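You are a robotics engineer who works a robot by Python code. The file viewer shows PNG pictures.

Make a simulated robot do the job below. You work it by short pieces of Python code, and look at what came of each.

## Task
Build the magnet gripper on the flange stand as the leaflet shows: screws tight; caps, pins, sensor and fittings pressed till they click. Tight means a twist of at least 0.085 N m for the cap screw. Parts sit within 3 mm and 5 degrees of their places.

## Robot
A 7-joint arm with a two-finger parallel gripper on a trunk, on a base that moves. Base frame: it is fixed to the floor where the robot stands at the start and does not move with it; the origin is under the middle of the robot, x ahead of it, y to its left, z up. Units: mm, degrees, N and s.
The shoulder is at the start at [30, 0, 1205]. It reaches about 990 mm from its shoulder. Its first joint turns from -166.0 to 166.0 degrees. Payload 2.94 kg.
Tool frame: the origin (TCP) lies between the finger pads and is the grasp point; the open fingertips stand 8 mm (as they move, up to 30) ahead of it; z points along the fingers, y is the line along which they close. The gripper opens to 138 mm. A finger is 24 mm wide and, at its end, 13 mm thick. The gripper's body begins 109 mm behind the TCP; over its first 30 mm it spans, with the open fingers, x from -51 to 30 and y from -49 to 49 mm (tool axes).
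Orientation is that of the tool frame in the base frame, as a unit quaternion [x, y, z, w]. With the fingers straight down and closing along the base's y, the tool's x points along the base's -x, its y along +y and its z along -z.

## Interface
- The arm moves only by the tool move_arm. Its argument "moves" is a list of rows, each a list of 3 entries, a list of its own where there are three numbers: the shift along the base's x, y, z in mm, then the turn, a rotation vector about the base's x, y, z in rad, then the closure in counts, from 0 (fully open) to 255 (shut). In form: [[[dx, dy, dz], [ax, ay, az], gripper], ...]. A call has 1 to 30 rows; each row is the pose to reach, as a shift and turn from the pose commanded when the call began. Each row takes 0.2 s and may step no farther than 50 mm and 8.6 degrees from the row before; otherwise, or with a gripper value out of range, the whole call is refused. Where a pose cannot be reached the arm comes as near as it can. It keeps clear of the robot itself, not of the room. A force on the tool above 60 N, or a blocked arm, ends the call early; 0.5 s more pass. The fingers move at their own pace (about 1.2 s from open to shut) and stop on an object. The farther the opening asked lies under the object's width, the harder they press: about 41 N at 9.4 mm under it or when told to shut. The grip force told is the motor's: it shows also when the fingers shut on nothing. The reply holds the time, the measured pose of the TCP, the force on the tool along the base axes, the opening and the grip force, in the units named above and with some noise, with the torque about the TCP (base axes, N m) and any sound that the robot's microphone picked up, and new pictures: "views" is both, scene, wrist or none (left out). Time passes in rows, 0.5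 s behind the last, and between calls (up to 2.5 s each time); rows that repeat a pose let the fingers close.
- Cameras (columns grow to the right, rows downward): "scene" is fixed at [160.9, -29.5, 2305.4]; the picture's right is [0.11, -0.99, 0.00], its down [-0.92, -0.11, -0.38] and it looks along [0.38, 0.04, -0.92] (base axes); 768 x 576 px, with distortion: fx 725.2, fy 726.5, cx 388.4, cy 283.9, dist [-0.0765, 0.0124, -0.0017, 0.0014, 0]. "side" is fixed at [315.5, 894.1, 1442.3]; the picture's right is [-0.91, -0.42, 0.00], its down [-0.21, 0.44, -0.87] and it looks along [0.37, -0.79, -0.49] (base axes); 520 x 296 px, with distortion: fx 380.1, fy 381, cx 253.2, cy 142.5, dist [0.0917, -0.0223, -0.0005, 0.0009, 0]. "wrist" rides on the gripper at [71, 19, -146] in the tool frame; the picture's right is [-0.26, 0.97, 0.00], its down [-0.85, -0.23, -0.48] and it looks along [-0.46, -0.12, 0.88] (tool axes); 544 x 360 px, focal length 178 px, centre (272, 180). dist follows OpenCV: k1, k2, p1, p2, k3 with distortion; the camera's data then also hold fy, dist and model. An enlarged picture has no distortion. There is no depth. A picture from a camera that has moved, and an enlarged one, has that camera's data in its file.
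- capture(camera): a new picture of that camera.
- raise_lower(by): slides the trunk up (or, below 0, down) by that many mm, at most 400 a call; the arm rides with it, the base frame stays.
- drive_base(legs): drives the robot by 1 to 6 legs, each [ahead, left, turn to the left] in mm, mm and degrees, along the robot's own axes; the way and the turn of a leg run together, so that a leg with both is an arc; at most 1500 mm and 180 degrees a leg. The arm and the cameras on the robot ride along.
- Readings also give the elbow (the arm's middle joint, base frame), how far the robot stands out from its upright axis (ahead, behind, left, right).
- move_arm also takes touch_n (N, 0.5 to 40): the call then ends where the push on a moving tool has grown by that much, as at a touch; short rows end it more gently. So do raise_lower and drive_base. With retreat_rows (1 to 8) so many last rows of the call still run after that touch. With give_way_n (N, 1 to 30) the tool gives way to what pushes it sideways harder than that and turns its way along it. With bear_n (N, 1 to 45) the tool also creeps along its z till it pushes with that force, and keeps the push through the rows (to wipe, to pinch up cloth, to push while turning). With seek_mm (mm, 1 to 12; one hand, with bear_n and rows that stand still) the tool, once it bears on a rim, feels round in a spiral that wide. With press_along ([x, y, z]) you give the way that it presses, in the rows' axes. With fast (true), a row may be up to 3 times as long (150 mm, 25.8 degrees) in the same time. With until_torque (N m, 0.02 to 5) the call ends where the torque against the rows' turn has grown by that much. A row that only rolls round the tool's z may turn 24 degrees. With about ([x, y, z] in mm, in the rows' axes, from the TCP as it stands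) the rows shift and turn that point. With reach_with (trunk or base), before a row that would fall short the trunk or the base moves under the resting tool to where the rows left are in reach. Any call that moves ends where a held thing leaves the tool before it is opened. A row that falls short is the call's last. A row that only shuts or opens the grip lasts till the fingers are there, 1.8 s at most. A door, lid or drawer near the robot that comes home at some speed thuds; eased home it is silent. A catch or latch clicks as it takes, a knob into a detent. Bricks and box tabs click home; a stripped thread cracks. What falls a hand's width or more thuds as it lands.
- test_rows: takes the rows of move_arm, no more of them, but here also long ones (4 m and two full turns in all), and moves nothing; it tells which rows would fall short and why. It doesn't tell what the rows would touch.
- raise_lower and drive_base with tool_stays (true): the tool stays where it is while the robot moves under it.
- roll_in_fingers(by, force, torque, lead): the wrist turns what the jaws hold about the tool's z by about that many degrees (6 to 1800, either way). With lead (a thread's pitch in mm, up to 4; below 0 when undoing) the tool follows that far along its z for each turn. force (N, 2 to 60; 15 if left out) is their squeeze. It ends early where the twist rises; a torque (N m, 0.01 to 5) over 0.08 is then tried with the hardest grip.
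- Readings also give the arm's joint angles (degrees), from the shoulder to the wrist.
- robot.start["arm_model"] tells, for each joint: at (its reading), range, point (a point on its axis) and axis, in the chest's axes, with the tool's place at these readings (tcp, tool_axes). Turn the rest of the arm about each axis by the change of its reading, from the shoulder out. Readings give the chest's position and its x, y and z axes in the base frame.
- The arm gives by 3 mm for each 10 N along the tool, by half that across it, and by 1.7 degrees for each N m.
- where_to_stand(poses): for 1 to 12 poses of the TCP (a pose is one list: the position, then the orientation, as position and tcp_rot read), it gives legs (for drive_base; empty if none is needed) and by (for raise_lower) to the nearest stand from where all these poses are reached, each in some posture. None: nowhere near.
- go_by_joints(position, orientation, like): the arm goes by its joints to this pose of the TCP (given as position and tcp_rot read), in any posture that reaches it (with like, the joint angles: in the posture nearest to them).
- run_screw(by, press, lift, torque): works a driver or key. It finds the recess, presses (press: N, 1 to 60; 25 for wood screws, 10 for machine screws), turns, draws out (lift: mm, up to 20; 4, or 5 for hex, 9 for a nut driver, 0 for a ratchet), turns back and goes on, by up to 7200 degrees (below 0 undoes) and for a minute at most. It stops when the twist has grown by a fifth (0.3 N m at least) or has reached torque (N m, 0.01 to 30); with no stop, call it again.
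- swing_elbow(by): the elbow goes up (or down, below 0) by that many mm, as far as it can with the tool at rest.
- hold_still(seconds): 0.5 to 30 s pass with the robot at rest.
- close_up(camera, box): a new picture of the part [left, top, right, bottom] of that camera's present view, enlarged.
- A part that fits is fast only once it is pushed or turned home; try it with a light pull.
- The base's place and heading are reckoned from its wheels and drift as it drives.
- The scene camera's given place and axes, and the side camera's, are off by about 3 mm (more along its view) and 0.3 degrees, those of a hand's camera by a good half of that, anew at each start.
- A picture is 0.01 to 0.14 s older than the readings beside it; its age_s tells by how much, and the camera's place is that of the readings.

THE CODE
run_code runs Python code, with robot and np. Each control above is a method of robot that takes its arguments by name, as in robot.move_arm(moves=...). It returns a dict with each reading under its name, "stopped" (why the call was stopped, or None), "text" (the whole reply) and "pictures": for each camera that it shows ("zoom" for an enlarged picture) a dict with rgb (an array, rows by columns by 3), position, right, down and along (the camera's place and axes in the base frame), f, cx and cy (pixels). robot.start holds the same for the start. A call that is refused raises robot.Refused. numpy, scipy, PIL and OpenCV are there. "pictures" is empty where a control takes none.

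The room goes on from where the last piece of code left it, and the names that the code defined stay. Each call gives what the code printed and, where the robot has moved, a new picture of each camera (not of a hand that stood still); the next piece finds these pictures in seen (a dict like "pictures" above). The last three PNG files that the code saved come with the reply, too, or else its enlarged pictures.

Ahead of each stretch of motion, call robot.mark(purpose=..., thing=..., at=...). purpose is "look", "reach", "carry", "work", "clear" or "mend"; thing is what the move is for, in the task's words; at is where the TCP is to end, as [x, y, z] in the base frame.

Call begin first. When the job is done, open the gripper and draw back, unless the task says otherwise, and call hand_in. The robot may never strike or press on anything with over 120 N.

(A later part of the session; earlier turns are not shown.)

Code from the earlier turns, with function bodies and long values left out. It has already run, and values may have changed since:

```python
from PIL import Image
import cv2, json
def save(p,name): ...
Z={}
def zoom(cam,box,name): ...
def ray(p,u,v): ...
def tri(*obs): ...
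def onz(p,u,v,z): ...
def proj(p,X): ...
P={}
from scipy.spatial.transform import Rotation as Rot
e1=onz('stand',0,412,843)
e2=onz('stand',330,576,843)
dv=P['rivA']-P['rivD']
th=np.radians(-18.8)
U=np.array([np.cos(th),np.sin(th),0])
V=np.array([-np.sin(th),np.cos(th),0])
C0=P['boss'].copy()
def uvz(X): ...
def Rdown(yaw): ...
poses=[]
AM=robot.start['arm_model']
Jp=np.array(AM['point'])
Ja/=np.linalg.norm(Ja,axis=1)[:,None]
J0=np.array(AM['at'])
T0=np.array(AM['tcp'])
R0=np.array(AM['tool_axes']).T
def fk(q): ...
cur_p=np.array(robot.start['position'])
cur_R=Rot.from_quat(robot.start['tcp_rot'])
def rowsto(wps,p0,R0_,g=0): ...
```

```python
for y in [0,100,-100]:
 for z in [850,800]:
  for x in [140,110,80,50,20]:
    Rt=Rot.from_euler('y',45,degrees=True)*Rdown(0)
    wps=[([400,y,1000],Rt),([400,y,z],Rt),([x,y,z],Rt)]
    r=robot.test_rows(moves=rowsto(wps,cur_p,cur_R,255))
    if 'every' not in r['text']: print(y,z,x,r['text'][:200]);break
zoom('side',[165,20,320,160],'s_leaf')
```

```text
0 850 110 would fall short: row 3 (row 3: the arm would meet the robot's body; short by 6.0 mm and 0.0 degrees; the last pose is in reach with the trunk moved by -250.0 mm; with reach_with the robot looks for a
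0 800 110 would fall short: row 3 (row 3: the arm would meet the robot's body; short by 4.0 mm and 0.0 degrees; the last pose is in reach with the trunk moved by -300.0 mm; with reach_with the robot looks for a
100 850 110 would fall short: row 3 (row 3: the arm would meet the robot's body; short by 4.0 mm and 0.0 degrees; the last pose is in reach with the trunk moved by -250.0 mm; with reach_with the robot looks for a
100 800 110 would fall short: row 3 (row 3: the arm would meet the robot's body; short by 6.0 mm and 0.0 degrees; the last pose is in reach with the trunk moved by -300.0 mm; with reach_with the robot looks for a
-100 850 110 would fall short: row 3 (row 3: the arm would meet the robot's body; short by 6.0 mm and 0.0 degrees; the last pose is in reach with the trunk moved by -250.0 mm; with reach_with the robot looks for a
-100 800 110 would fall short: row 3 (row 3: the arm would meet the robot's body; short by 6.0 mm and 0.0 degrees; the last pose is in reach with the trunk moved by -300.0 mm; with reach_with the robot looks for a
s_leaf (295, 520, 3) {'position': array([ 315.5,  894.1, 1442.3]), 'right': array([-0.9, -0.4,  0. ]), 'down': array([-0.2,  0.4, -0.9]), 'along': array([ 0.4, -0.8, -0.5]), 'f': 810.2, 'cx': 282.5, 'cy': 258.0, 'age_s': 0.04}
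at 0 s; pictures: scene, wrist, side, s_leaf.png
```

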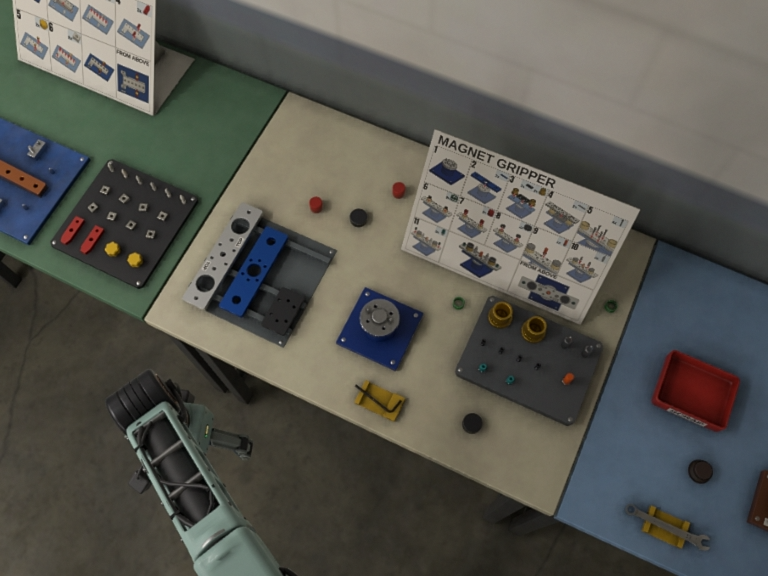

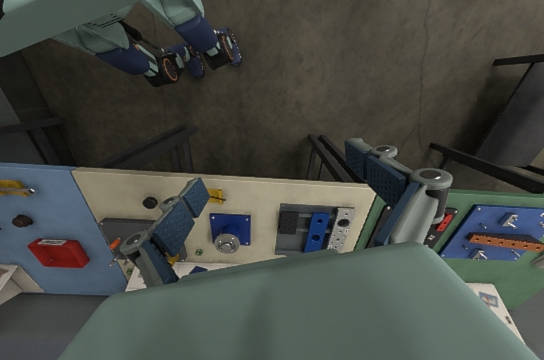

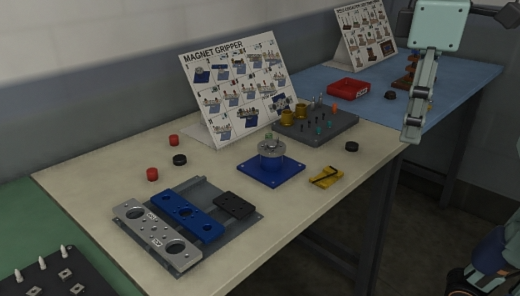

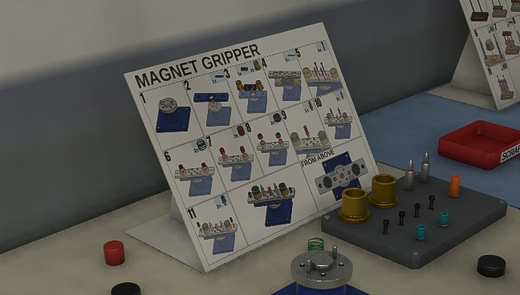

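```python
for uv in [(598,472),(590,463),(637,494),(232,295),(240,284),(194,280)]:
    print(uv,uvz(onz('under',*uv,0)))
for k,v in {'LT':(('leaf',149,31),('s_leaf',124,73)),'RT':(('leaf',711,245),('s_leaf',322,22)),'LB':(('leaf',58,356),('s_leaf',205,273))}.items():
    X,e=tri(*v);print(k,uvz(X),e)
print('table corners',uvz(onz('under',76,172,843)),uvz(onz('under',697,468,843)))
# sizes
def dia(name,u1,u2,X):
    p=Z[name];return (u2-u1)*((X-p['position'])@p['along'])/p['f']
print('red',dia('loose',86,163,P['red1']),'cap',dia('loose',329,436,P['cap1']),'spring',dia('spr2',350,440,P['spr2']))
print('cup o',dia('tray',225,297,P['cup1']),'cup i',dia('tray',233,289,P['cup1']),'cup flange',dia('tray',208,297,P['cup1']-[0,0,35]))
print('boss',dia('stand2',307,395,P['boss']),'flange',dia('stand2',232,471,P['h1']))
for nm,c in {'blue':[(408,113),(488,146),(320,436),(238,399)],'top':[(320,26),(398,59),(184,412),(102,374)],'blk':[(467,329),(549,364),(473,503),(388,467)]}.items():
    z={'blue':870,'top':869,'blk':867}[nm]
    print(nm,[uvz(onz('plates',u,v,z))[:2] for u,v in c])
```

```text
(598, 472) [-154.5 -435.6    0. ]
(590, 463) [-145.3 -414.3    0. ]
(637, 494) [-160.  -522.3    0. ]
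(232, 295) [-154.9  412.5    0. ]
(240, 284) [-126.6  408.8    0. ]
(194, 280) [-161.4  502.9    0. ]
LT [ 337.    40.1 1111.5] [3.7, 3.7]
RT [ 340.  -379.7 1112.6] [1.3, 1.3]
LB [188.8  37.8 846.6] [2.5, 2.5]
table corners [-200.4  466.5  843. ] [-201.  -473.2  843. ]
red 28.90723847901255 cap 40.13208570472541 spring 25.48880259439394
cup o 40.19133378256554 cup i 31.259926275328755 cup flange 50.761952420286484
boss 29.323907232174953 flange 80.55686288564982
blue [array([ 99.8, 327.6]), array([101. , 272.1]), array([-108.3,  271.2]), array([-108.8,  326.6])]
top [array([130.1, 407.7]), array([130.6, 352. ]), array([-129.3,  351.6]), array([-129.4,  408. ])]
blk [array([-10.7, 226.6]), array([ -9.6, 171.7]), array([-105.5,  171. ]), array([-107.3,  226.7])]
at 0 s; pictures: none, as the robot has not moved
```

```python
def W(u,v,z): return np.array([C0[0],C0[1],0])+u*U+v*V+np.array([0,0,z])
TH=np.degrees(th)
def Rt(psi,tilt=0):
    # psi: yaw from the table frame; tilt>0 leans the wrist toward the camera side (tool +x)
    return Rot.from_euler('z',TH+psi,degrees=True)*Rot.from_quat([0,1,0,0])*Rot.from_euler('y',-tilt,degrees=True)
def hand_boxes(w):
    return [((-12,12),(-w/2-15,w/2+15),(-10,30)),((-15,15),(-w/2-32,w/2+32),(-50,-10)),((-18,18),(-max(70,w/2+30),max(70,w/2+30)),(-109,-50)),((-51,30),(-49,49),(-185,-109)),((41,101),(-11,49),(-176,-116)),((-65,65),(-65,65),(-330,-185))]
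LP=np.array([W(189+149*s,v,843+269*s) for s in np.linspace(0,1,60) for v in np.linspace(-383,40,90)])
def clear_leaf(p,R,w):
    L=(LP-p)@R.as_matrix();out=[]
    for b in hand_boxes(w):
        b=np.array(b,float);d=np.maximum(np.maximum(b[:,0]-L,L-b[:,1]),0);out.append(np.linalg.norm(d,axis=1).min())
    return np.array(out)
sh=W(-350,-110,1205)
for name,uv in [('spr2',(254,-429)),('red2',(317,104))]:
  for psi in [-30,-15,0,15,30,45,60,75,90]:
    for tilt in [0,10,20]:
        R=Rt(psi,tilt);tip=W(*uv,850);p=tip-R.apply([0,0,27]);wr=p-R.apply([0,0,272])
        c=clear_leaf(p,R,42)
        if c.min()>8 and np.linalg.norm(wr-sh)<712: print(name,psi,tilt,round(np.linalg.norm(wr-sh)),c)
```

```text
spr2 45 20 664 [ 24.4   8.1  27.5  41.7 115.4  81.5]
spr2 60 10 686 [ 25.3  12.4  25.9  21.5 107.5  41.5]
spr2 60 20 691 [ 29.2  19.1  39.   46.4 125.3  79.1]
spr2 75 10 699 [ 31.7  25.6  35.2  22.3 111.9  32.6]
spr2 90 10 711 [ 39.3  37.7  41.6  19.4 111.2  18.8]
red2 -30 20 641 [ 74.8  43.5  15.6  24.5 100.4  38.1]
at 0 s; pictures: none, as the robot has not moved
```

```python
LAST={}
def show(r,keys=('t','position','force','wrist_torque','width','grip_force','joint angles')):
    LAST.update({k:v for k,v in r.items() if k!='pictures'})
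    R=Rot.from_quat(r['tcp_rot'])
    print(r['text'] if r.get('stopped') else '', end='')
    if not r.get('stopped'):
        print(' | '.join(l for l in r['text'].split('\n') if not l.startswith(('elbow','trunk','stands','chest','robot x'))))
    else: print()
    return r
tgt=W(-382,-110,0);d=tgt[:2]-np.array([-1.5,0.]);turn=TH-0.1
h=np.radians(turn)/2
leg=np.array([[np.cos(h),np.sin(h)],[-np.sin(h),np.cos(h)]])@d/(np.sin(h)/h)
print(tgt,leg)
robot.mark(purpose='reach',thing='blue plate',at=[float(x) for x in P['blue_c']+[0,0,20]])
r=robot.drive_base(legs=[[float(leg[0]),float(leg[1]),float(turn)]]);print(r['text']);show(r);
```

```text
[256.9  64.1   0. ] [245.5 106.1]
t: 2.1
position: [653.4, 237.8, 1182.4]
tcp_rot: [0.159, 0.987, 0.0, 0.0]
force: [0.2, 0.0, 0.1]
wrist_torque: [0.02, 0.0, 0.01]
width: 138.1
grip_force: 0.0
joint angles: [-42.6, 6.5, 2.4, 106.3, -0.3, 67.2, 45.0]
elbow: [350.3, 86.9, 1559.3]
trunk travel left (down, up): [-425.0, 29.0]
robot x, y, heading: [255.8, 62.4, -18.3]
stands out: [373.0, 283.0, 382.0, 283.0]
chest position: [257.8, 63.9, 1204.1]
chest axes: [[0.9494, -0.314, -0.0002], [0.314, 0.9494, -0.0001], [0.0002, 0.0, 1.0]]
t: 2.1 | position: [653.4, 237.8, 1182.4] | tcp_rot: [0.159, 0.987, 0.0, 0.0] | force: [0.2, 0.0, 0.1] | wrist_torque: [0.02, 0.0, 0.01] | width: 138.1 | grip_force: 0.0 | joint angles: [-42.6, 6.5, 2.4, 106.3, -0.3, 67.2, 45.0]
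at 2 s; pictures: scene, wrist, side
```

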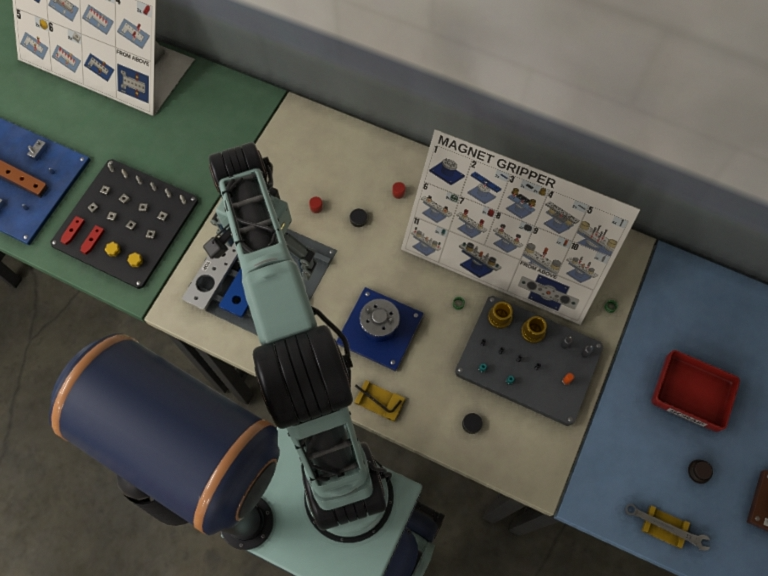

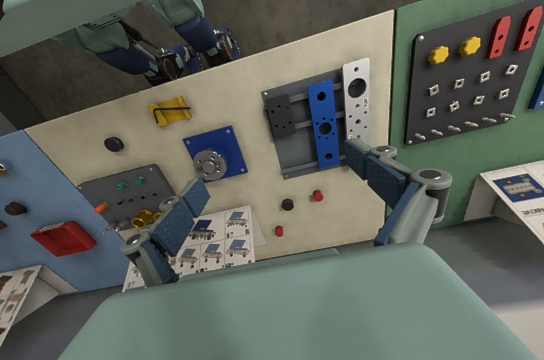

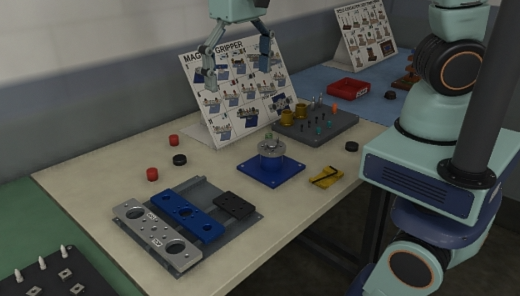

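```python
np.set_printoptions(precision=2,suppress=True,linewidth=170)
for i in range(5):
    r=robot.capture(camera='wrist');p=r['pictures']['wrist']
    print([k for k in r.keys()] if i==0 else '',p['position'],np.round(p['right'],4).tolist(),np.round(p['along'],4).tolist(),r.get('position'),r.get('tcp_rot'),r.get('t'))
print({k:v for k,v in p.items() if k!='rgb'})
def zoom(cam,box,name,quiet=True,keep=True):
    r=robot.close_up(camera=cam,box=[int(round(b)) for b in box])
    p=r['pictures']['zoom']; Z[name]=p
    if keep: save(p,name+'.png')
    return p
zoom('wrist',[255,55,375,185],'w_rack');zoom('wrist',[170,115,262,190],'w_stand')
print({k:v for k,v in Z['w_stand'].items() if k!='rgb'})
```

```text
['stopped', 'text', 'taken', 'pictures'] [ 593.4  277.8 1327.9] [0.552, 0.8339, 0.0007] [0.3976, -0.2625, -0.8792] None None None
 [ 593.4  277.8 1327.9] [0.552, 0.8339, 0.0007] [0.3976, -0.2625, -0.8792] None None None
 [ 593.4  277.8 1327.9] [0.552, 0.8339, 0.0007] [0.3976, -0.2625, -0.8792] None None None
 [ 593.4  277.8 1327.9] [0.552, 0.8339, 0.0007] [0.3976, -0.2625, -0.8792] None None None
 [ 593.4  277.8 1327.9] [0.552, 0.8339, 0.0007] [0.3976, -0.2625, -0.8792] None None None
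{'position': array([ 593.4,  277.8, 1327.9]), 'right': array([0.55, 0.83, 0.  ]), 'down': array([ 0.73, -0.49,  0.48]), 'along': array([ 0.4 , -0.26, -0.88]), 'f': 177.7, 'cx': 272.0, 'cy': 180.0, 'age_s': 0.036}
{'position': array([ 593.4,  277.8, 1327.9]), 'right': array([0.55, 0.83, 0.  ]), 'down': array([ 0.73, -0.49,  0.48]), 'along': array([ 0.4 , -0.26, -0.88]), 'f': 853.0, 'cx': 540.8, 'cy': 312.0, 'age_s': 0.036}
at 2 s; pictures: w_rack.png, w_stand.png
```

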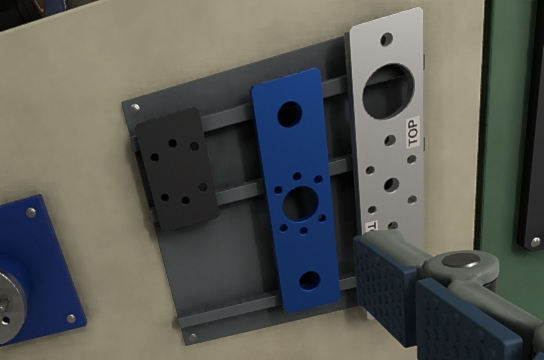

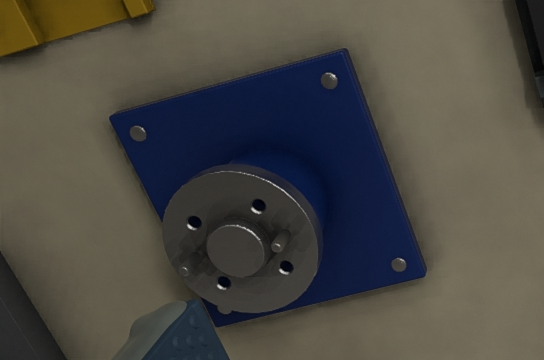

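```python
import time
from scipy.ndimage import map_coordinates, gaussian_filter
from scipy.optimize import least_squares
VIEWS={}
def mosaic(cam,name,box=None,S=6):
    base=robot.capture(camera=cam)['pictures'][cam]
    H,Wd=base['rgb'].shape[:2]
    if box is None: box=[0,0,Wd,270 if cam=='wrist' else H]
    tw,thh=Wd/S,H/S
    f=base['f']*S;cx=(base['cx']-box[0])*S;cy=(base['cy']-box[1])*S
    w,h=int((box[2]-box[0])*S),int((box[3]-box[1])*S)
    acc=np.zeros((h,w,3),np.float32);wt=np.zeros((h,w),np.float32)
    nx=int(np.ceil((box[2]-box[0]-tw)/(tw-3)))+1;ny=int(np.ceil((box[3]-box[1]-thh)/(thh-3)))+1
    for y in np.linspace(box[1],max(box[1],box[3]-thh),max(ny,1)):
        for x in np.linspace(box[0],max(box[0],box[2]-tw),max(nx,1)):
            p=robot.close_up(camera=cam,box=[int(x),int(y),int(x)+int(tw),int(y)+int(thh)])['pictures']['zoom']
            s=f/p['f']
            # pixel centre convention: index i has coordinate i+0.5
            M=np.array([[s,0,cx-s*p['cx']+0.5*s-0.5],[0,s,cy-s*p['cy']+0.5*s-0.5]])
            im=p['rgb'].astype(np.float32);hh,ww=im.shape[:2]
            m=np.minimum(np.minimum(np.arange(hh)+.2,hh-np.arange(hh))[:,None],np.minimum(np.arange(ww)+.2,ww-np.arange(ww))[None,:]).clip(0,12).astype(np.float32)
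            acc+=cv2.warpAffine(im*m[...,None],M,(w,h));wt+=cv2.warpAffine(m,M,(w,h))
    out=dict(base);out.update(rgb=(acc/np.maximum(wt,1e-6)[...,None]).clip(0,255).astype(np.uint8),f=f,cx=cx-0.5,cy=cy-0.5,cam=cam)
    out.pop('dist',None)
    out['tcp']=np.array(LAST['position']);out['q']=LAST['tcp_rot'];out['width']=LAST['width'];out['joints']=LAST['joint angles']
    VIEWS[name]=out;Z[name]=out;return out
t0=time.time();m=mosaic('wrist','v1',[40,40,400,250]);print(time.time()-t0,m['rgb'].shape)
Image.fromarray(m['rgb']).resize((1440,840)).save('m.png')
```

```text
14.586878061294556 (1260, 2160, 3)
at 2 s; pictures: m.png
```

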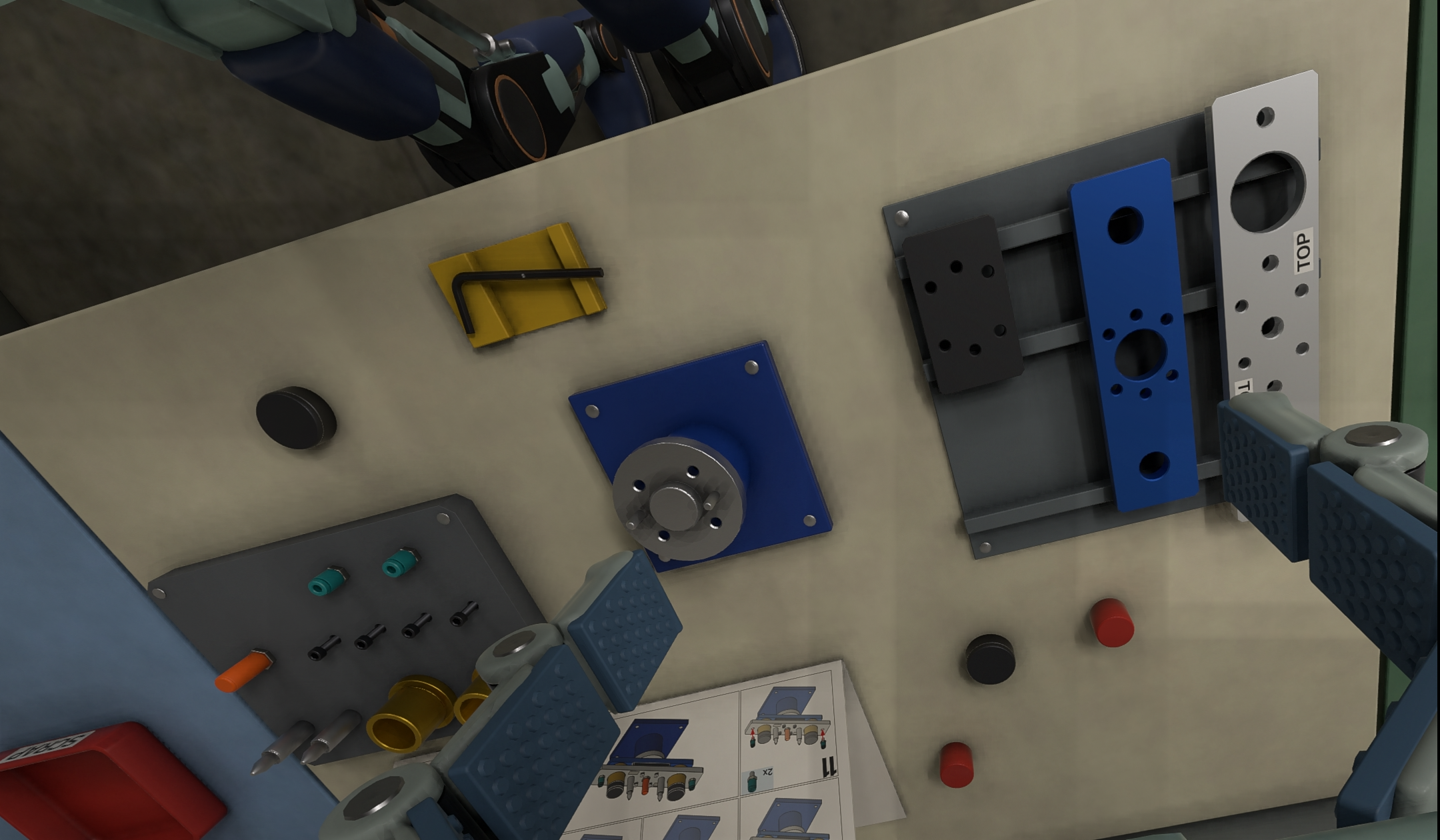

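```python
def projN(p,X):
    d=np.asarray(X,float)-p['position'];w=d@p['along']
    return np.stack([p['cx']+p['f']*(d@p['right'])/w,p['cy']+p['f']*(d@p['down'])/w],-1)
def samp(p,X,sig=0.7):
    key='_g%.1f'%sig
    if key not in p: p[key]=np.stack([gaussian_filter(np.sqrt(p['rgb'][...,c].astype(np.float32)+4),sig) for c in range(3)],-1)
    uv=projN(p,X);return np.stack([map_coordinates(p[key][...,c],[uv[...,1],uv[...,0]],order=1,mode='nearest') for c in range(3)],-1)
def ortho(p,X0,half,scale=6,axes=None):
    if isinstance(p,str): p=Z[p]
    if np.isscalar(half): half=(half,half)
    a,b=axes if axes is not None else (-V,-U)   # right = -v, down = -u
    xs=(np.arange(int(2*half[0]*scale))+.5)/scale-half[0];ys=(np.arange(int(2*half[1]*scale))+.5)/scale-half[1]
    X=np.asarray(X0)+xs[None,:,None]*a+ys[:,None,None]*b
    uv=projN(p,X).astype(np.float32)
    return cv2.remap(np.ascontiguousarray(p['rgb']),uv[...,0],uv[...,1],cv2.INTER_CUBIC)
def fitc(p,X0,r0,search=3.,dr=0.6,arc=None,band=0.6):
    if isinstance(p,str): p=Z[p]
    X0=np.array(X0,float);n=72
    a=np.linspace(0,2*np.pi,n,endpoint=False)
    if arc is not None: a=np.radians(np.linspace(arc[0],arc[1],n))
    D=np.cos(a)[:,None]*U+np.sin(a)[:,None]*V
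    mmpx=((X0-p['position'])@p['along'])/p['f'];e=max(0.15,0.7*mmpx)
    st=max(0.2,search/12);g=np.arange(-search,search+1e-6,st);G=(g[:,None,None]*U+g[None,:,None]*V).reshape(-1,3)
    best=(-1,)
    for r in np.arange(r0-dr,r0+dr+1e-6,0.2):
        Xc=X0+G[:,None,:]
        s=np.linalg.norm(samp(p,Xc+(r+e*1.3)*D)-samp(p,Xc+(r-e*1.3)*D),axis=-1)
        s=np.sqrt(s).mean(1);i=s.argmax()
        if s[i]>best[0]: best=(s[i],X0+G[i],r)
    _,c,r=best
    for it in range(2):
        b=max(band,1.2*mmpx);rs=np.linspace(-b,b,25)
        R_=r+rs[None,:,None]
        s=np.linalg.norm(samp(p,c+(R_+e)*D[:,None,:])-samp(p,c+(R_-e)*D[:,None,:]),axis=-1)
        i=s.argmax(1);w=s.max(1);ok=(i>0)&(i<24)
        pts=c+(r+rs[i])[:,None]*D;w=np.sqrt(np.minimum(w/np.median(w),1.2))*ok
        f=lambda x:np.r_[w*(np.linalg.norm((pts-c)[:,:2]-x[:2],axis=1)-x[2]),0.3*(x[2]-r0)]
        so=least_squares(f,[0,0,r],loss='cauchy',f_scale=max(0.08,0.4*mmpx));c=c+np.r_[so.x[:2],0];r=so.x[2]
    q=float(np.median(np.abs(so.fun[:-1][ok]))) if ok.any() else 9
    return c,r,q,ok.mean()
def tile_fit(p,c,r,label='',size=150):
    half=r*1.5+2;im=ortho(p,c,half,size/2/half)[:size,:size].copy();im=cv2.resize(im,(size,size))
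    im=(255*(im/max(np.percentile(im,99.5),60)).clip(0,1)**0.7).astype(np.uint8)
    s=size/2/half
    for a in np.linspace(0,2*np.pi,24,endpoint=False):
        cv2.circle(im,(int(16*(size/2-.5+r*s*np.cos(a))),int(16*(size/2-.5+r*s*np.sin(a)))),12,(255,0,0),-1,cv2.LINE_AA,4)
    cv2.putText(im,label,(2,12),cv2.FONT_HERSHEY_SIMPLEX,0.4,(255,255,0),1,cv2.LINE_AA);return im
def sheet(tiles,name,nc=8):
    h,w=tiles[0].shape[:2];nr=-(-len(tiles)//nc);S=np.zeros((nr*h,min(nc,len(tiles))*w,3),np.uint8)
    for i,t in enumerate(tiles): S[i//nc*h:i//nc*h+h,i%nc*w:i%nc*w+w]=t
    Image.fromarray(S).save(name)
for k,r in [('blue_c',15),('blue_h1',10),('blue_h2',10),('boss',14),('top_c',5.5),('top_h2',4.5)]:
    c,rr,q,ok=fitc('v1',P[k],r,search=12,dr=1.5);print(k,uvz(c)-uvz(P[k]),rr,q,ok)
Image.fromarray(ortho('v1',W(0,290,870),(140,140),3)).save('o1.png')
Image.fromarray(ortho('v1',W(0,0,919.5),(50,50),6)).save('o2.png')
```

```text
blue_c [1.77 4.76 0.  ] 16.18497275053316 0.13554950740107485 0.9861111111111112
blue_h1 [2.39 4.88 0.  ] 10.040894125068869 0.1177315755019153 0.9861111111111112
blue_h2 [1.68 4.72 0.  ] 10.26475726290878 0.10620866369498533 0.9166666666666666
boss [3.75 3.02 0.  ] 14.336961250391113 0.10449219509914484 0.8333333333333334
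top_c [1.05 5.2  0.  ] 6.528975495644641 0.13133558064041764 0.9583333333333334
top_h2 [0.58 5.17 0.  ] 4.70541723482132 0.05616761184976323 0.9166666666666666
at 2 s; pictures: o1.png, o2.png
```

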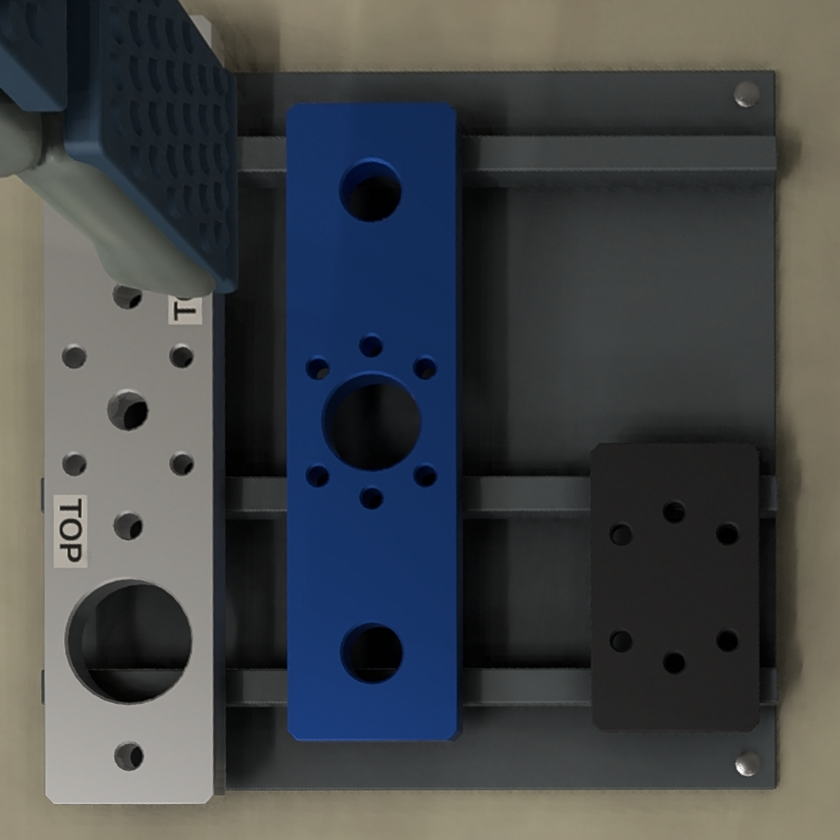

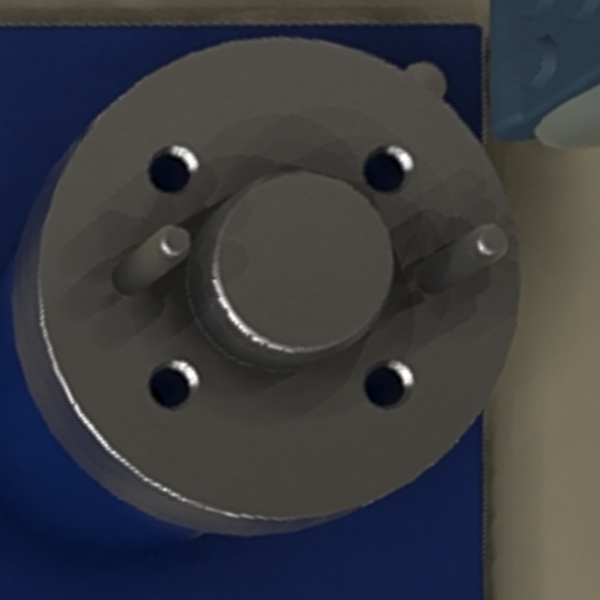

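```python
from scipy.spatial.transform import Slerp
CMD={'p':np.array(LAST['position']),'R':Rot.from_quat(LAST['tcp_rot']),'g':0}
def meas(): return np.array(LAST['position']),Rot.from_quat(LAST['tcp_rot'])
def sync():
    CMD['p'],CMD['R']=meas()
def plan(wps,blend=40,vmax=44.,amax=7.8,acc=16.,endv=5.):
    """wps: list of (p,R,g). Rounded polyline, eased at both ends; returns absolute poses, one per row."""
    Ps=[CMD['p']]+[np.array(w[0],float) for w in wps];Rs=[CMD['R']]+[w[1] for w in wps];Gs=[CMD['g']]+[w[2] for w in wps]
    k=vmax/np.radians(amax)
    rv=[np.zeros(3)]
    for a,b in zip(Rs[:-1],Rs[1:]): rv.append((b*a.inv()).as_rotvec())
    L=[max(np.linalg.norm(Ps[i+1]-Ps[i]),k*np.linalg.norm(rv[i+1]),1e-3) for i in range(len(wps))]
    S=np.r_[0,np.cumsum(L)];n=len(L)
    bl=blend if not np.isscalar(blend) else [blend]*(n-1)
    def frac(s):
        # progress of each segment, with overlap round the corners
        out=[]
        for i in range(n):
            b0=min(bl[i-1],L[i]/2,L[i-1]/2 if i-1>0 else L[i-1]*.7) if i>0 else 0
            b1=min(bl[i],L[i]/2 if i>0 else L[i]*.7,L[i+1]/2) if i<n-1 else 0
            def ramp(x,b): return 0. if x<=-b else (x if x>=b else (x+b)**2/(4*b))
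            out.append((ramp(s-S[i],b0)-ramp(s-S[i+1],b1))/L[i])
        return out
    tot=S[-1];ss=[0.];v=0
    while ss[-1]<tot-1e-6:
        rem=tot-ss[-1];v=min(v+acc,vmax,max(endv,np.sqrt(2*acc*rem)-acc*0.5));ss.append(ss[-1]+v)
    ss=np.array(ss)*tot/ss[-1];out=[]
    for s in ss[1:]:
        fr=frac(s);p=Ps[0].copy();R=Rs[0]
        for i in range(n): p=p+fr[i]*(Ps[i+1]-Ps[i]);R=Rot.from_rotvec(rv[i+1]*fr[i])*R
        i=min(np.searchsorted(S,s-1e-6)-1,n-1);out.append((p,R,Gs[i+1]))
    out[-1]=(Ps[-1],Rs[-1],Gs[-1])
    return out
def torows(poses):
    return [[[float(x) for x in p-CMD['p']],[float(x) for x in (R*CMD['R'].inv()).as_rotvec()],int(round(g))] for p,R,g in poses]
def run(poses,quiet=False,**kw):
    r=None
    while poses:
        ch,poses=poses[:30],poses[30:]
        r=robot.move_arm(moves=torows(ch),**kw)
        LAST.update({k:v for k,v in r.items() if k!='pictures'})
        CMD['g']=ch[-1][2]
        if r.get('stopped') or any(k in kw for k in('bear_n','give_way_n')): sync()
        else: CMD['p'],CMD['R']=ch[-1][0],ch[-1][1]
        if r.get('stopped'): break
    if not quiet: rep(r)
    return r
SKIP=('elbow','trunk','stands','chest','robot x','position','tcp_rot')
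def rep(r):
    LAST.update({k:v for k,v in r.items() if k!='pictures'})
    p,R=meas();M=R.as_matrix();x=M[:,0];psi=(np.degrees(np.arctan2(-x[1],-x[0]))-TH+180)%360-180
    print('uvz',uvz(p),'psi %.1f'%psi,'zaxis',np.round(np.degrees([M[:,2]@U,M[:,2]@V]),1),'|',' | '.join(l for l in r['text'].split('\n') if not l.startswith(SKIP)))
def go(wps,blend=40,vmax=44.,acc=16.,**kw): return run(plan(wps,blend,vmax=vmax,acc=acc,amax=7.8*vmax/44 if vmax<44 else 7.8),**kw)
def mark(purpose,thing,at): robot.mark(purpose=purpose,thing=thing,at=[float(x) for x in at])
mark('reach','blue plate',W(-1,306,888))
r=go([(W(-1,306,945),Rt(0),125)])
```

```text
uvz [  1.06 305.13 945.1 ] psi 0.0 zaxis [-0.2 -0.2] | t: 4.4 | force: [-0.9, -0.1, -0.8] | wrist_torque: [0.01, 0.0, -0.01] | width: 70.4 | grip_force: 0.1 | joint angles: [-47.3, 43.8, 2.9, 91.5, -2.7, 45.0, 51.7] | joints allow a turn about the tool's z of: [160.0, -260.0]
at 4 s; pictures: scene, wrist, side
```

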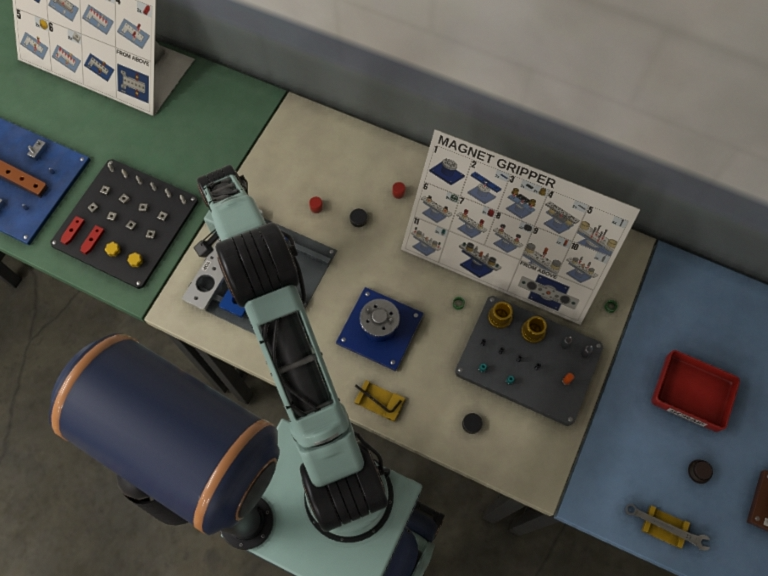

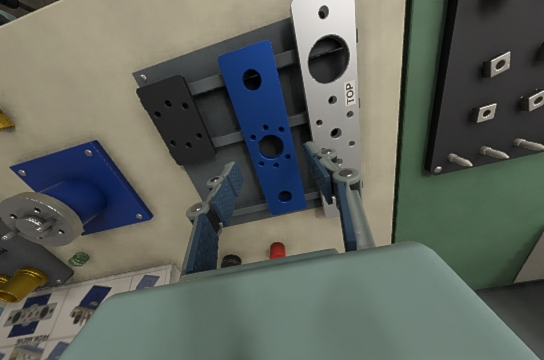

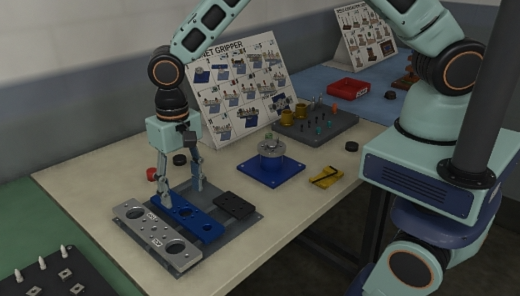

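```python
m=mosaic('wrist','v2',[0,0,380,260]);Image.fromarray(m['rgb']).resize((1330,910)).save('m.png')
zoom('side',[135,140,235,225],'s_f1')
print(LAST['chest position'],LAST['robot x, y, heading'],LAST['trunk travel left (down, up)'])
```

```text
[258.1, 64.0, 1204.1] [256.3, 62.5, -18.3] [-425.0, 29.0]
at 4 s; pictures: m.png, s_f1.png
```

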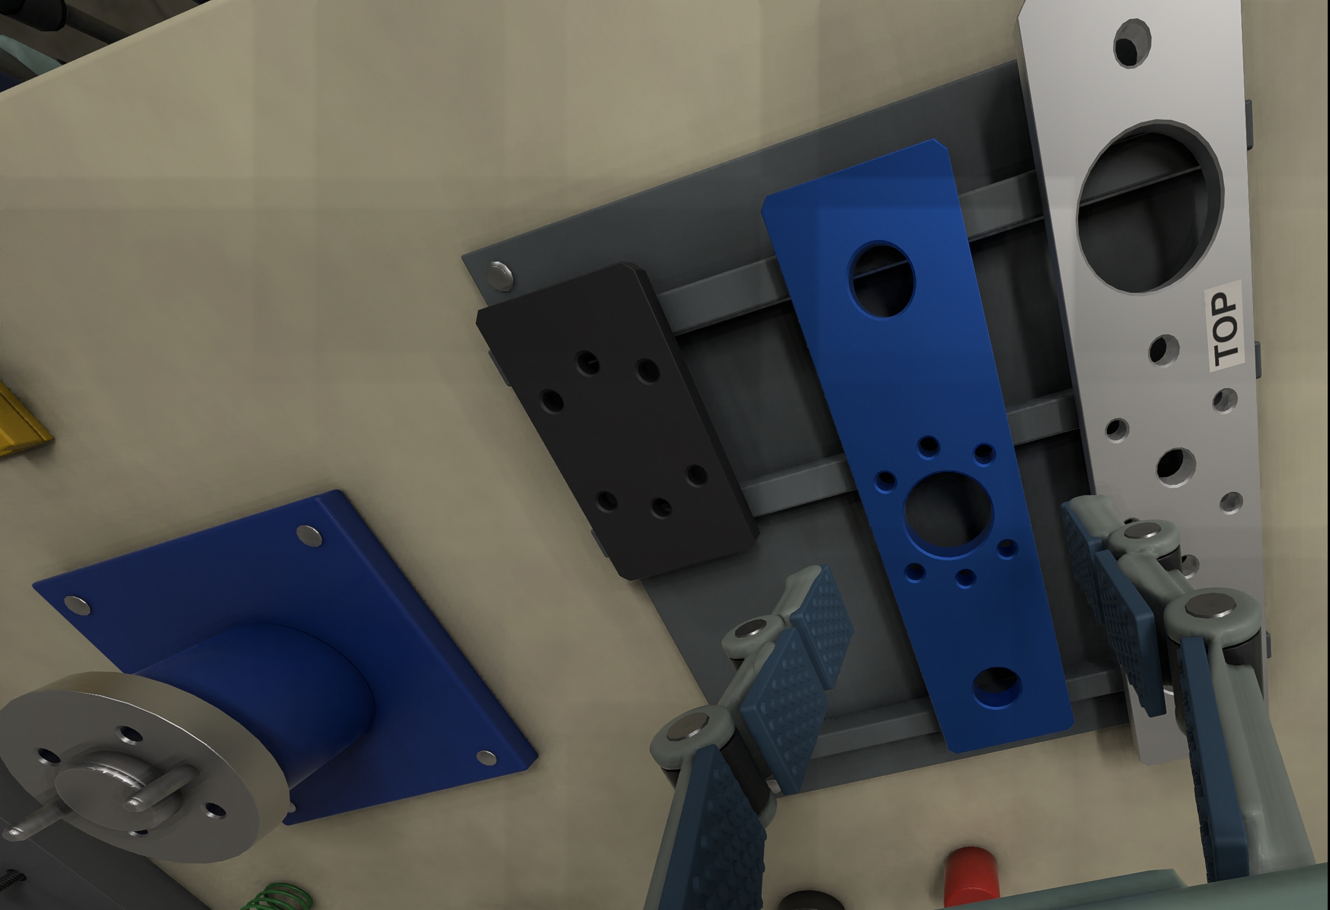

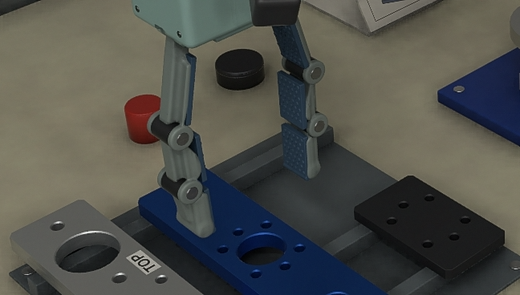

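```python
for k,p in Z.items():
    if 'cam' not in p:
        p['cam']='scene' if abs(p['position'][2]-2305.4)<1 else ('side' if abs(p['position'][2]-1442.3)<.2 else 'wrist')
        p['cx']-=.5;p['cy']-=.5
_zoom=zoom
def zoom(cam,box,name,keep=True):
    p=_zoom(cam,box,name,keep=keep);p['cam']=cam;p['cx']-=.5;p['cy']-=.5
    p['tcp']=np.array(LAST['position']);p['width']=LAST['width'];return p
CAL={'wrist':np.zeros(6),'scene':np.zeros(6),'side':np.zeros(6)}   # camera-frame shift (mm) and turn (deg)
VN={}   # per-view pose noise
def nomM(p):
    M=np.stack([p['right'],p['down'],p['along']],1);u_,s_,vt=np.linalg.svd(M);return u_@vt
def campose(p,cal=None,vn=None):
    c=(cal or CAL)[p['cam']];M=nomM(p)
    pos=p['position']+M@c[:3];M=M@Rot.from_rotvec(np.radians(c[3:])).as_matrix()
    if vn is not None: pos=pos+vn[:3];M=Rot.from_rotvec(np.radians(vn[3:])).as_matrix()@M
    return pos,M
def cv(name,usevn=True):
    p=Z[name];pos,M=campose(p,vn=VN.get(name) if usevn else None)
    samp(p,np.zeros((1,3)))
    q=dict(p);q.update(position=pos,right=M[:,0],down=M[:,1],along=M[:,2]);return q
LM={};OBS={}
def addlm(n,u,v,z,r): LM[n]=[W(u,v,z),r]
a=17.8
for i,(du,dv) in enumerate([(a,a),(-a,a),(-a,-a),(a,-a)]):
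    addlm('f%d'%i,du,dv,919.5,3.6);addlm('b%d'%i,-2.7+du,301.4+dv,870,3.6);addlm('t%d'%i,2.4+du,382.8+dv,869,3.7);addlm('k%d'%i,-58+du,201.3+dv,867,3.6)
for i,s in enumerate([1,-1]):
    addlm('bp%d'%i,-2.7+25.3*s,301.4,870,3.6);addlm('kp%d'%i,-58+25.3*s,201.3,867,3.6);addlm('bh%d'%i,-2.9+76.3*s,301.4,870,10.1)
    addlm('tp%d'%i,2.2+38*s,382.8,869,4.7);addlm('tf%d'%i,2+114.6*s,382.7,869,4.7);addlm('tc%d'%i,2.1+76.3*s,382.8,869,20.8)
addlm('bc',-2.7,301.4,870,16.2);addlm('tc',2.3,382.8,869,6.5);addlm('flange',0,0,919.5,40.2)
for n,(du,dv) in {'rA':(57.5,57.5),'rB':(57.5,-57.5),'rC':(-57.5,-57.5),'rD':(-57.5,57.5)}.items(): addlm(n,du,dv,856,4.5)
addlm('rr0',-116.3,176.7,845,4.5);addlm('rr1',117.6,175.9,845,4.5)
def observe(view,names,off=np.zeros(3),search=2.,dr=0.5,out='fit.png',tiles=None):
    p=cv(view);T=[] if tiles is None else tiles
    for n in names:
        X,r=LM[n];uv=projN(p,X+off);h,w=p['rgb'].shape[:2]
        if not(8<uv[0]<w-8 and 8<uv[1]<h-8): continue
        c,rr,q,ok=fitc(p,X+off,r,search=search,dr=dr)
        uv=projN(p,c);OBS[(view,n)]=((uv[0]-p['cx'])/p['f'],(uv[1]-p['cy'])/p['f'],rr,q)
        T.append(tile_fit(p,c,rr,'%s %s %.1f'%(view[:6],n,rr),110))
    if tiles is None and T: sheet(T,out,12)
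    return T
rackN=[n for n in LM if n[0] in 'btk']+['rr0','rr1'];standN=['f0','f1','f2','f3','flange','rA','rB','rC','rD']
T=[]
observe('plates',rackN,tiles=T,search=3);observe('stand2',standN,tiles=T,search=3)
observe('v1',[n for n in rackN if n not in('tc0','tf0','tp0')],off=1.8*U+4.8*V,tiles=T,search=3);observe('v1',[n for n in standN if n!='rB'],off=3*U+3.5*V,tiles=T,search=3)
sheet(T,'fit.png',13)
T=[];observe('v2',[n for n in rackN if n not in('tc0','tf0','tp0','t3','t0','rr1')],off=1.8*U+4.8*V,tiles=T,search=4);observe('v2',['f0','f1','f2','flange','rA','rC','rD'],off=3*U+3.5*V,tiles=T,search=4)
observe('s_plates',rackN,tiles=T,search=4);observe('s_stand2',['f0','f1','f2','flange','rA','rC','rD'],tiles=T,search=4);sheet(T,'fit2.png',13)
```

```text
at 4 s; pictures: fit.png, fit2.png
```

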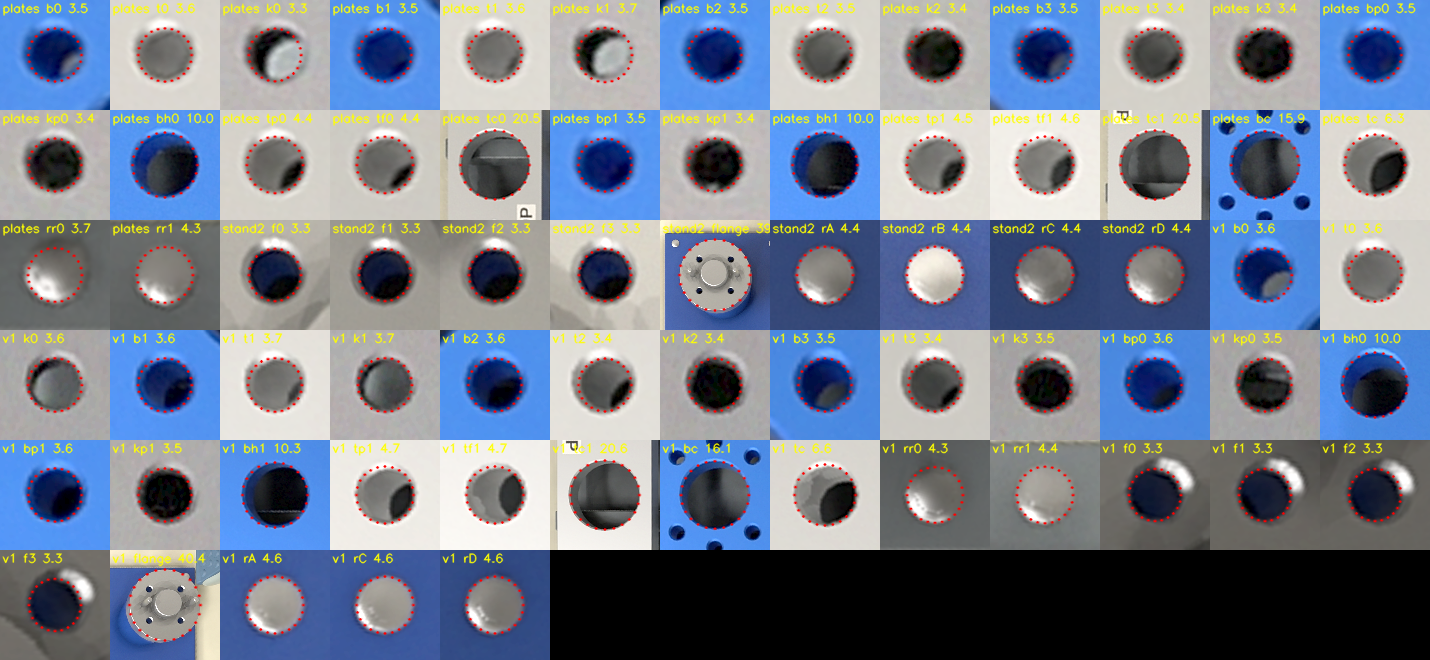

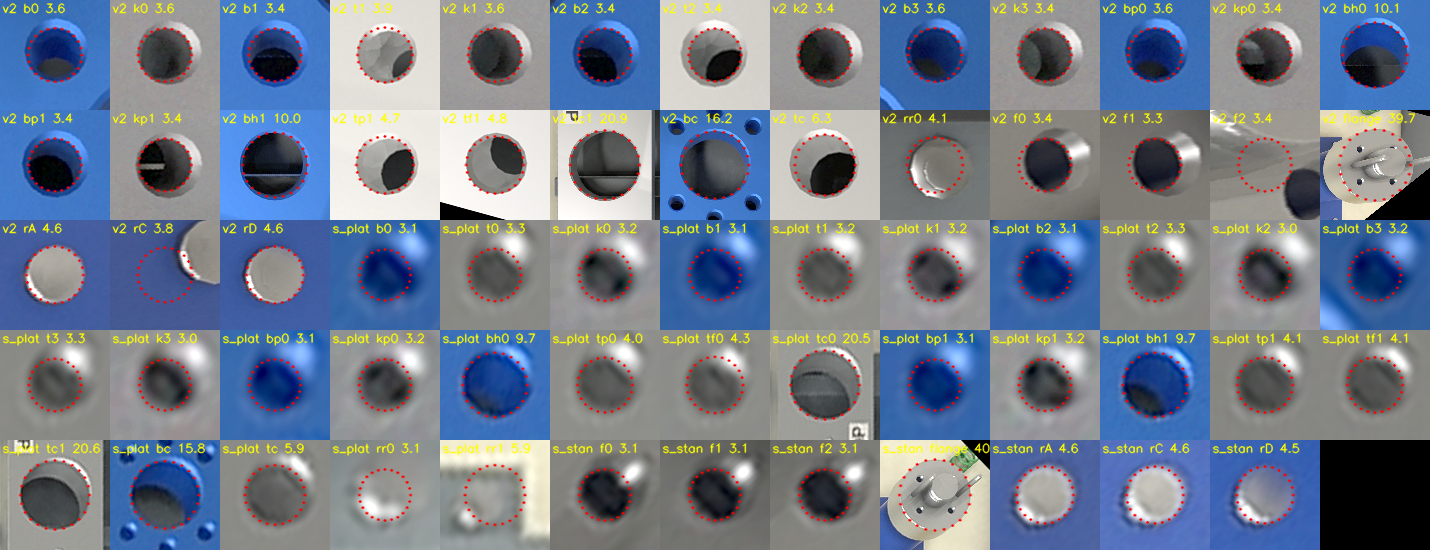

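```python
for k in [('v2','f2'),('v2','rC'),('v2','f0'),('v2','f1'),('s_plates','rr1'),('s_plates','rr0'),('plates','rr0')]: OBS.pop(k,None)
observe('v2',['rC','f2'],off=7*U-1*V,search=3)
OBS.pop(('v2','f2'))
EXTRA=[]  # extra residual functions
def BA(verbose=True,sp=0.35,sr=0.04):
    names=sorted({n for v,n in OBS});views=sorted({v for v,n in OBS});wv=[v for v in views if Z[v]['cam']=='wrist']
    cams=['wrist','scene','side'];ni={n:i for i,n in enumerate(names)}
    x0=np.r_[np.concatenate([CAL[c] for c in cams]),np.concatenate([VN.get(v,np.zeros(6)) for v in wv]),np.concatenate([LM[n][0] for n in names])]
    L0=np.array([LM[n][0] for n in names]);o=18+6*len(wv)
    byv={v:[(n,)+OBS[(vv,n)] for (vv,n) in OBS if vv==v] for v in views}
    arr={v:(np.array([ni[t[0]] for t in byv[v]]),np.array([t[1:3] for t in byv[v]])) for v in views}
    def res(x,det=False):
        cal={c:x[6*i:6*i+6] for i,c in enumerate(cams)};L=x[o:].reshape(-1,3);out=[];D={}
        for v in views:
            vn=x[18+6*wv.index(v):24+6*wv.index(v)] if v in wv else None
            pos,M=campose(Z[v],cal,vn);idx,xy=arr[v];d=(L[idx]-pos)@M
            e=(d[:,:2]/d[:,2:]-xy)*d[:,2:];sg=0.12 if v in wv else 0.2
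            D[v]=e;e=e/sg;n2=(e**2).sum(1,keepdims=True)+1e-12
            out.append((e*np.sqrt(np.log1p(n2/4)*4/n2)).ravel())
            if vn is not None: out.append(vn/np.r_[[sp]*3,[sr]*3])
        out.append(cal['wrist']/np.r_[[2.]*3,[.2]*3]);out.append(cal['scene']/np.r_[[8.]*3,[.5]*3]);out.append(cal['side']/np.r_[[8.]*3,[.5]*3])
        out.append(((L-L0)/20).ravel())
        for f in EXTRA: out.append(f(cal,L,ni))
        return D if det else np.concatenate(out)
    so=least_squares(res,x0,method='lm',max_nfev=20000);x=so.x
    for i,c in enumerate(cams): CAL[c]=x[6*i:6*i+6]
    for i,v in enumerate(wv): VN[v]=x[18+6*i:24+6*i]
    for n in names: LM[n][0]=x[o+3*ni[n]:o+3*ni[n]+3]
    if verbose:
        sd=np.sqrt(np.diag(np.linalg.pinv(so.jac.T@so.jac)))
        for i,c in enumerate(cams): print(c,CAL[c],'+-',sd[6*i:6*i+6])
        for v,e in res(x,True).items():
            n_=np.linalg.norm(e,axis=1);print(v,'med %.2f'%np.median(n_),[(byv[v][i][0],round(float(n_[i]),1)) for i in np.where(n_>0.6)[0]],VN.get(v,''))
BA()
for n in LM: print(n,uvz(LM[n][0]),end='; ')
```

```text
wrist [-1.08 -0.72  0.75 -0.01 -0.01  0.08] +- [1.64 1.64 1.65 0.12 0.1  0.15]
scene [-2.47 -1.88  2.07  0.12 -0.04 -0.08] +- [3.62 3.2  3.01 0.12 0.13 0.16]
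side [-1.6   2.49  9.17  0.2  -0.03  0.05] +- [2.58 2.48 2.11 0.14 0.15 0.12]
plates med 0.06 [] 
s_plates med 0.08 [] 
s_stand2 med 0.09 [] 
stand2 med 0.07 [] 
v1 med 0.05 [] [ 0.02 -0.07  0.1   0.01  0.03 -0.02]
v2 med 0.09 [] [-0.04  0.05 -0.13 -0.01 -0.03  0.01]
f0 [ 19.02  22.04 921.65]; b0 [ 14.88 321.71 873.92]; t0 [ 18.7  401.75 874.24]; k0 [-39.2  222.08 870.34]; f1 [-16.39  22.02 921.64]; b1 [-20.44 321.76 874.14]; t1 [-16.62 401.98 874.18]; k1 [-74.56 222.01 869.98]; f2 [-16.35 -13.4  921.7 ]; b2 [-20.46 286.3  874.26]; t2 [-16.46 366.45 874.02]; k2 [-74.51 186.7  870.33]; f3 [ 19.08 -13.44 921.58]; b3 [ 14.89 286.3  874.06]; t3 [ 18.91 366.43 874.08]; k3 [-39.07 186.65 870.32]; bp0 [ 22.18 304.02 874.13]; kp0 [-31.76 204.31 870.38]; bh0 [ 73.13 303.92 874.5 ]; tp0 [ 39.   384.17 874.32]; tf0 [114.94 384.12 874.71]; tc0 [ 77.2  384.   874.11]; bp1 [-27.8  304.02 874.42]; kp1 [-81.75 204.38 870.31]; bh1 [-78.7  304.08 874.26]; tp1 [-36.81 384.39 874.34]; tf1 [-112.8   384.29  874.35]; tc1 [-74.6  384.   873.91]; bc [ -2.69 303.89 874.12]; tc [  1.28 384.4  874.17]; flange [  1.73   4.07 921.51]; rA [ 58.27  61.13 860.45]; rB [ 59.52 -52.49 857.3 ]; rC [-55.52 -52.8  860.48]; rD [-55.63  61.17 860.21]; rr0 [-114.52  178.93  848.56]; rr1 [117.31 179.09 851.13];
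at 4 s; pictures: fit.png
```

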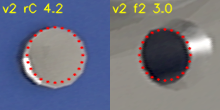

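```python
im=Z['v2']['rgb'];a=im[930:1230,1300:1520];b=im[820:1120,1760:1980]
g=lambda x:(255*(x/255.)**0.7).astype(np.uint8)
Image.fromarray(cv2.resize(g(np.hstack([a,b])),None,fx=2,fy=2,interpolation=cv2.INTER_CUBIC)).save('tips.png')
p=zoom('side',[160,170,215,215],'s_f2',keep=False);Image.fromarray(cv2.resize(g(p['rgb']),None,fx=2,fy=2,interpolation=cv2.INTER_CUBIC)).save('s_f2.png')
```

```text
at 4 s; pictures: tips.png, s_f2.png
```

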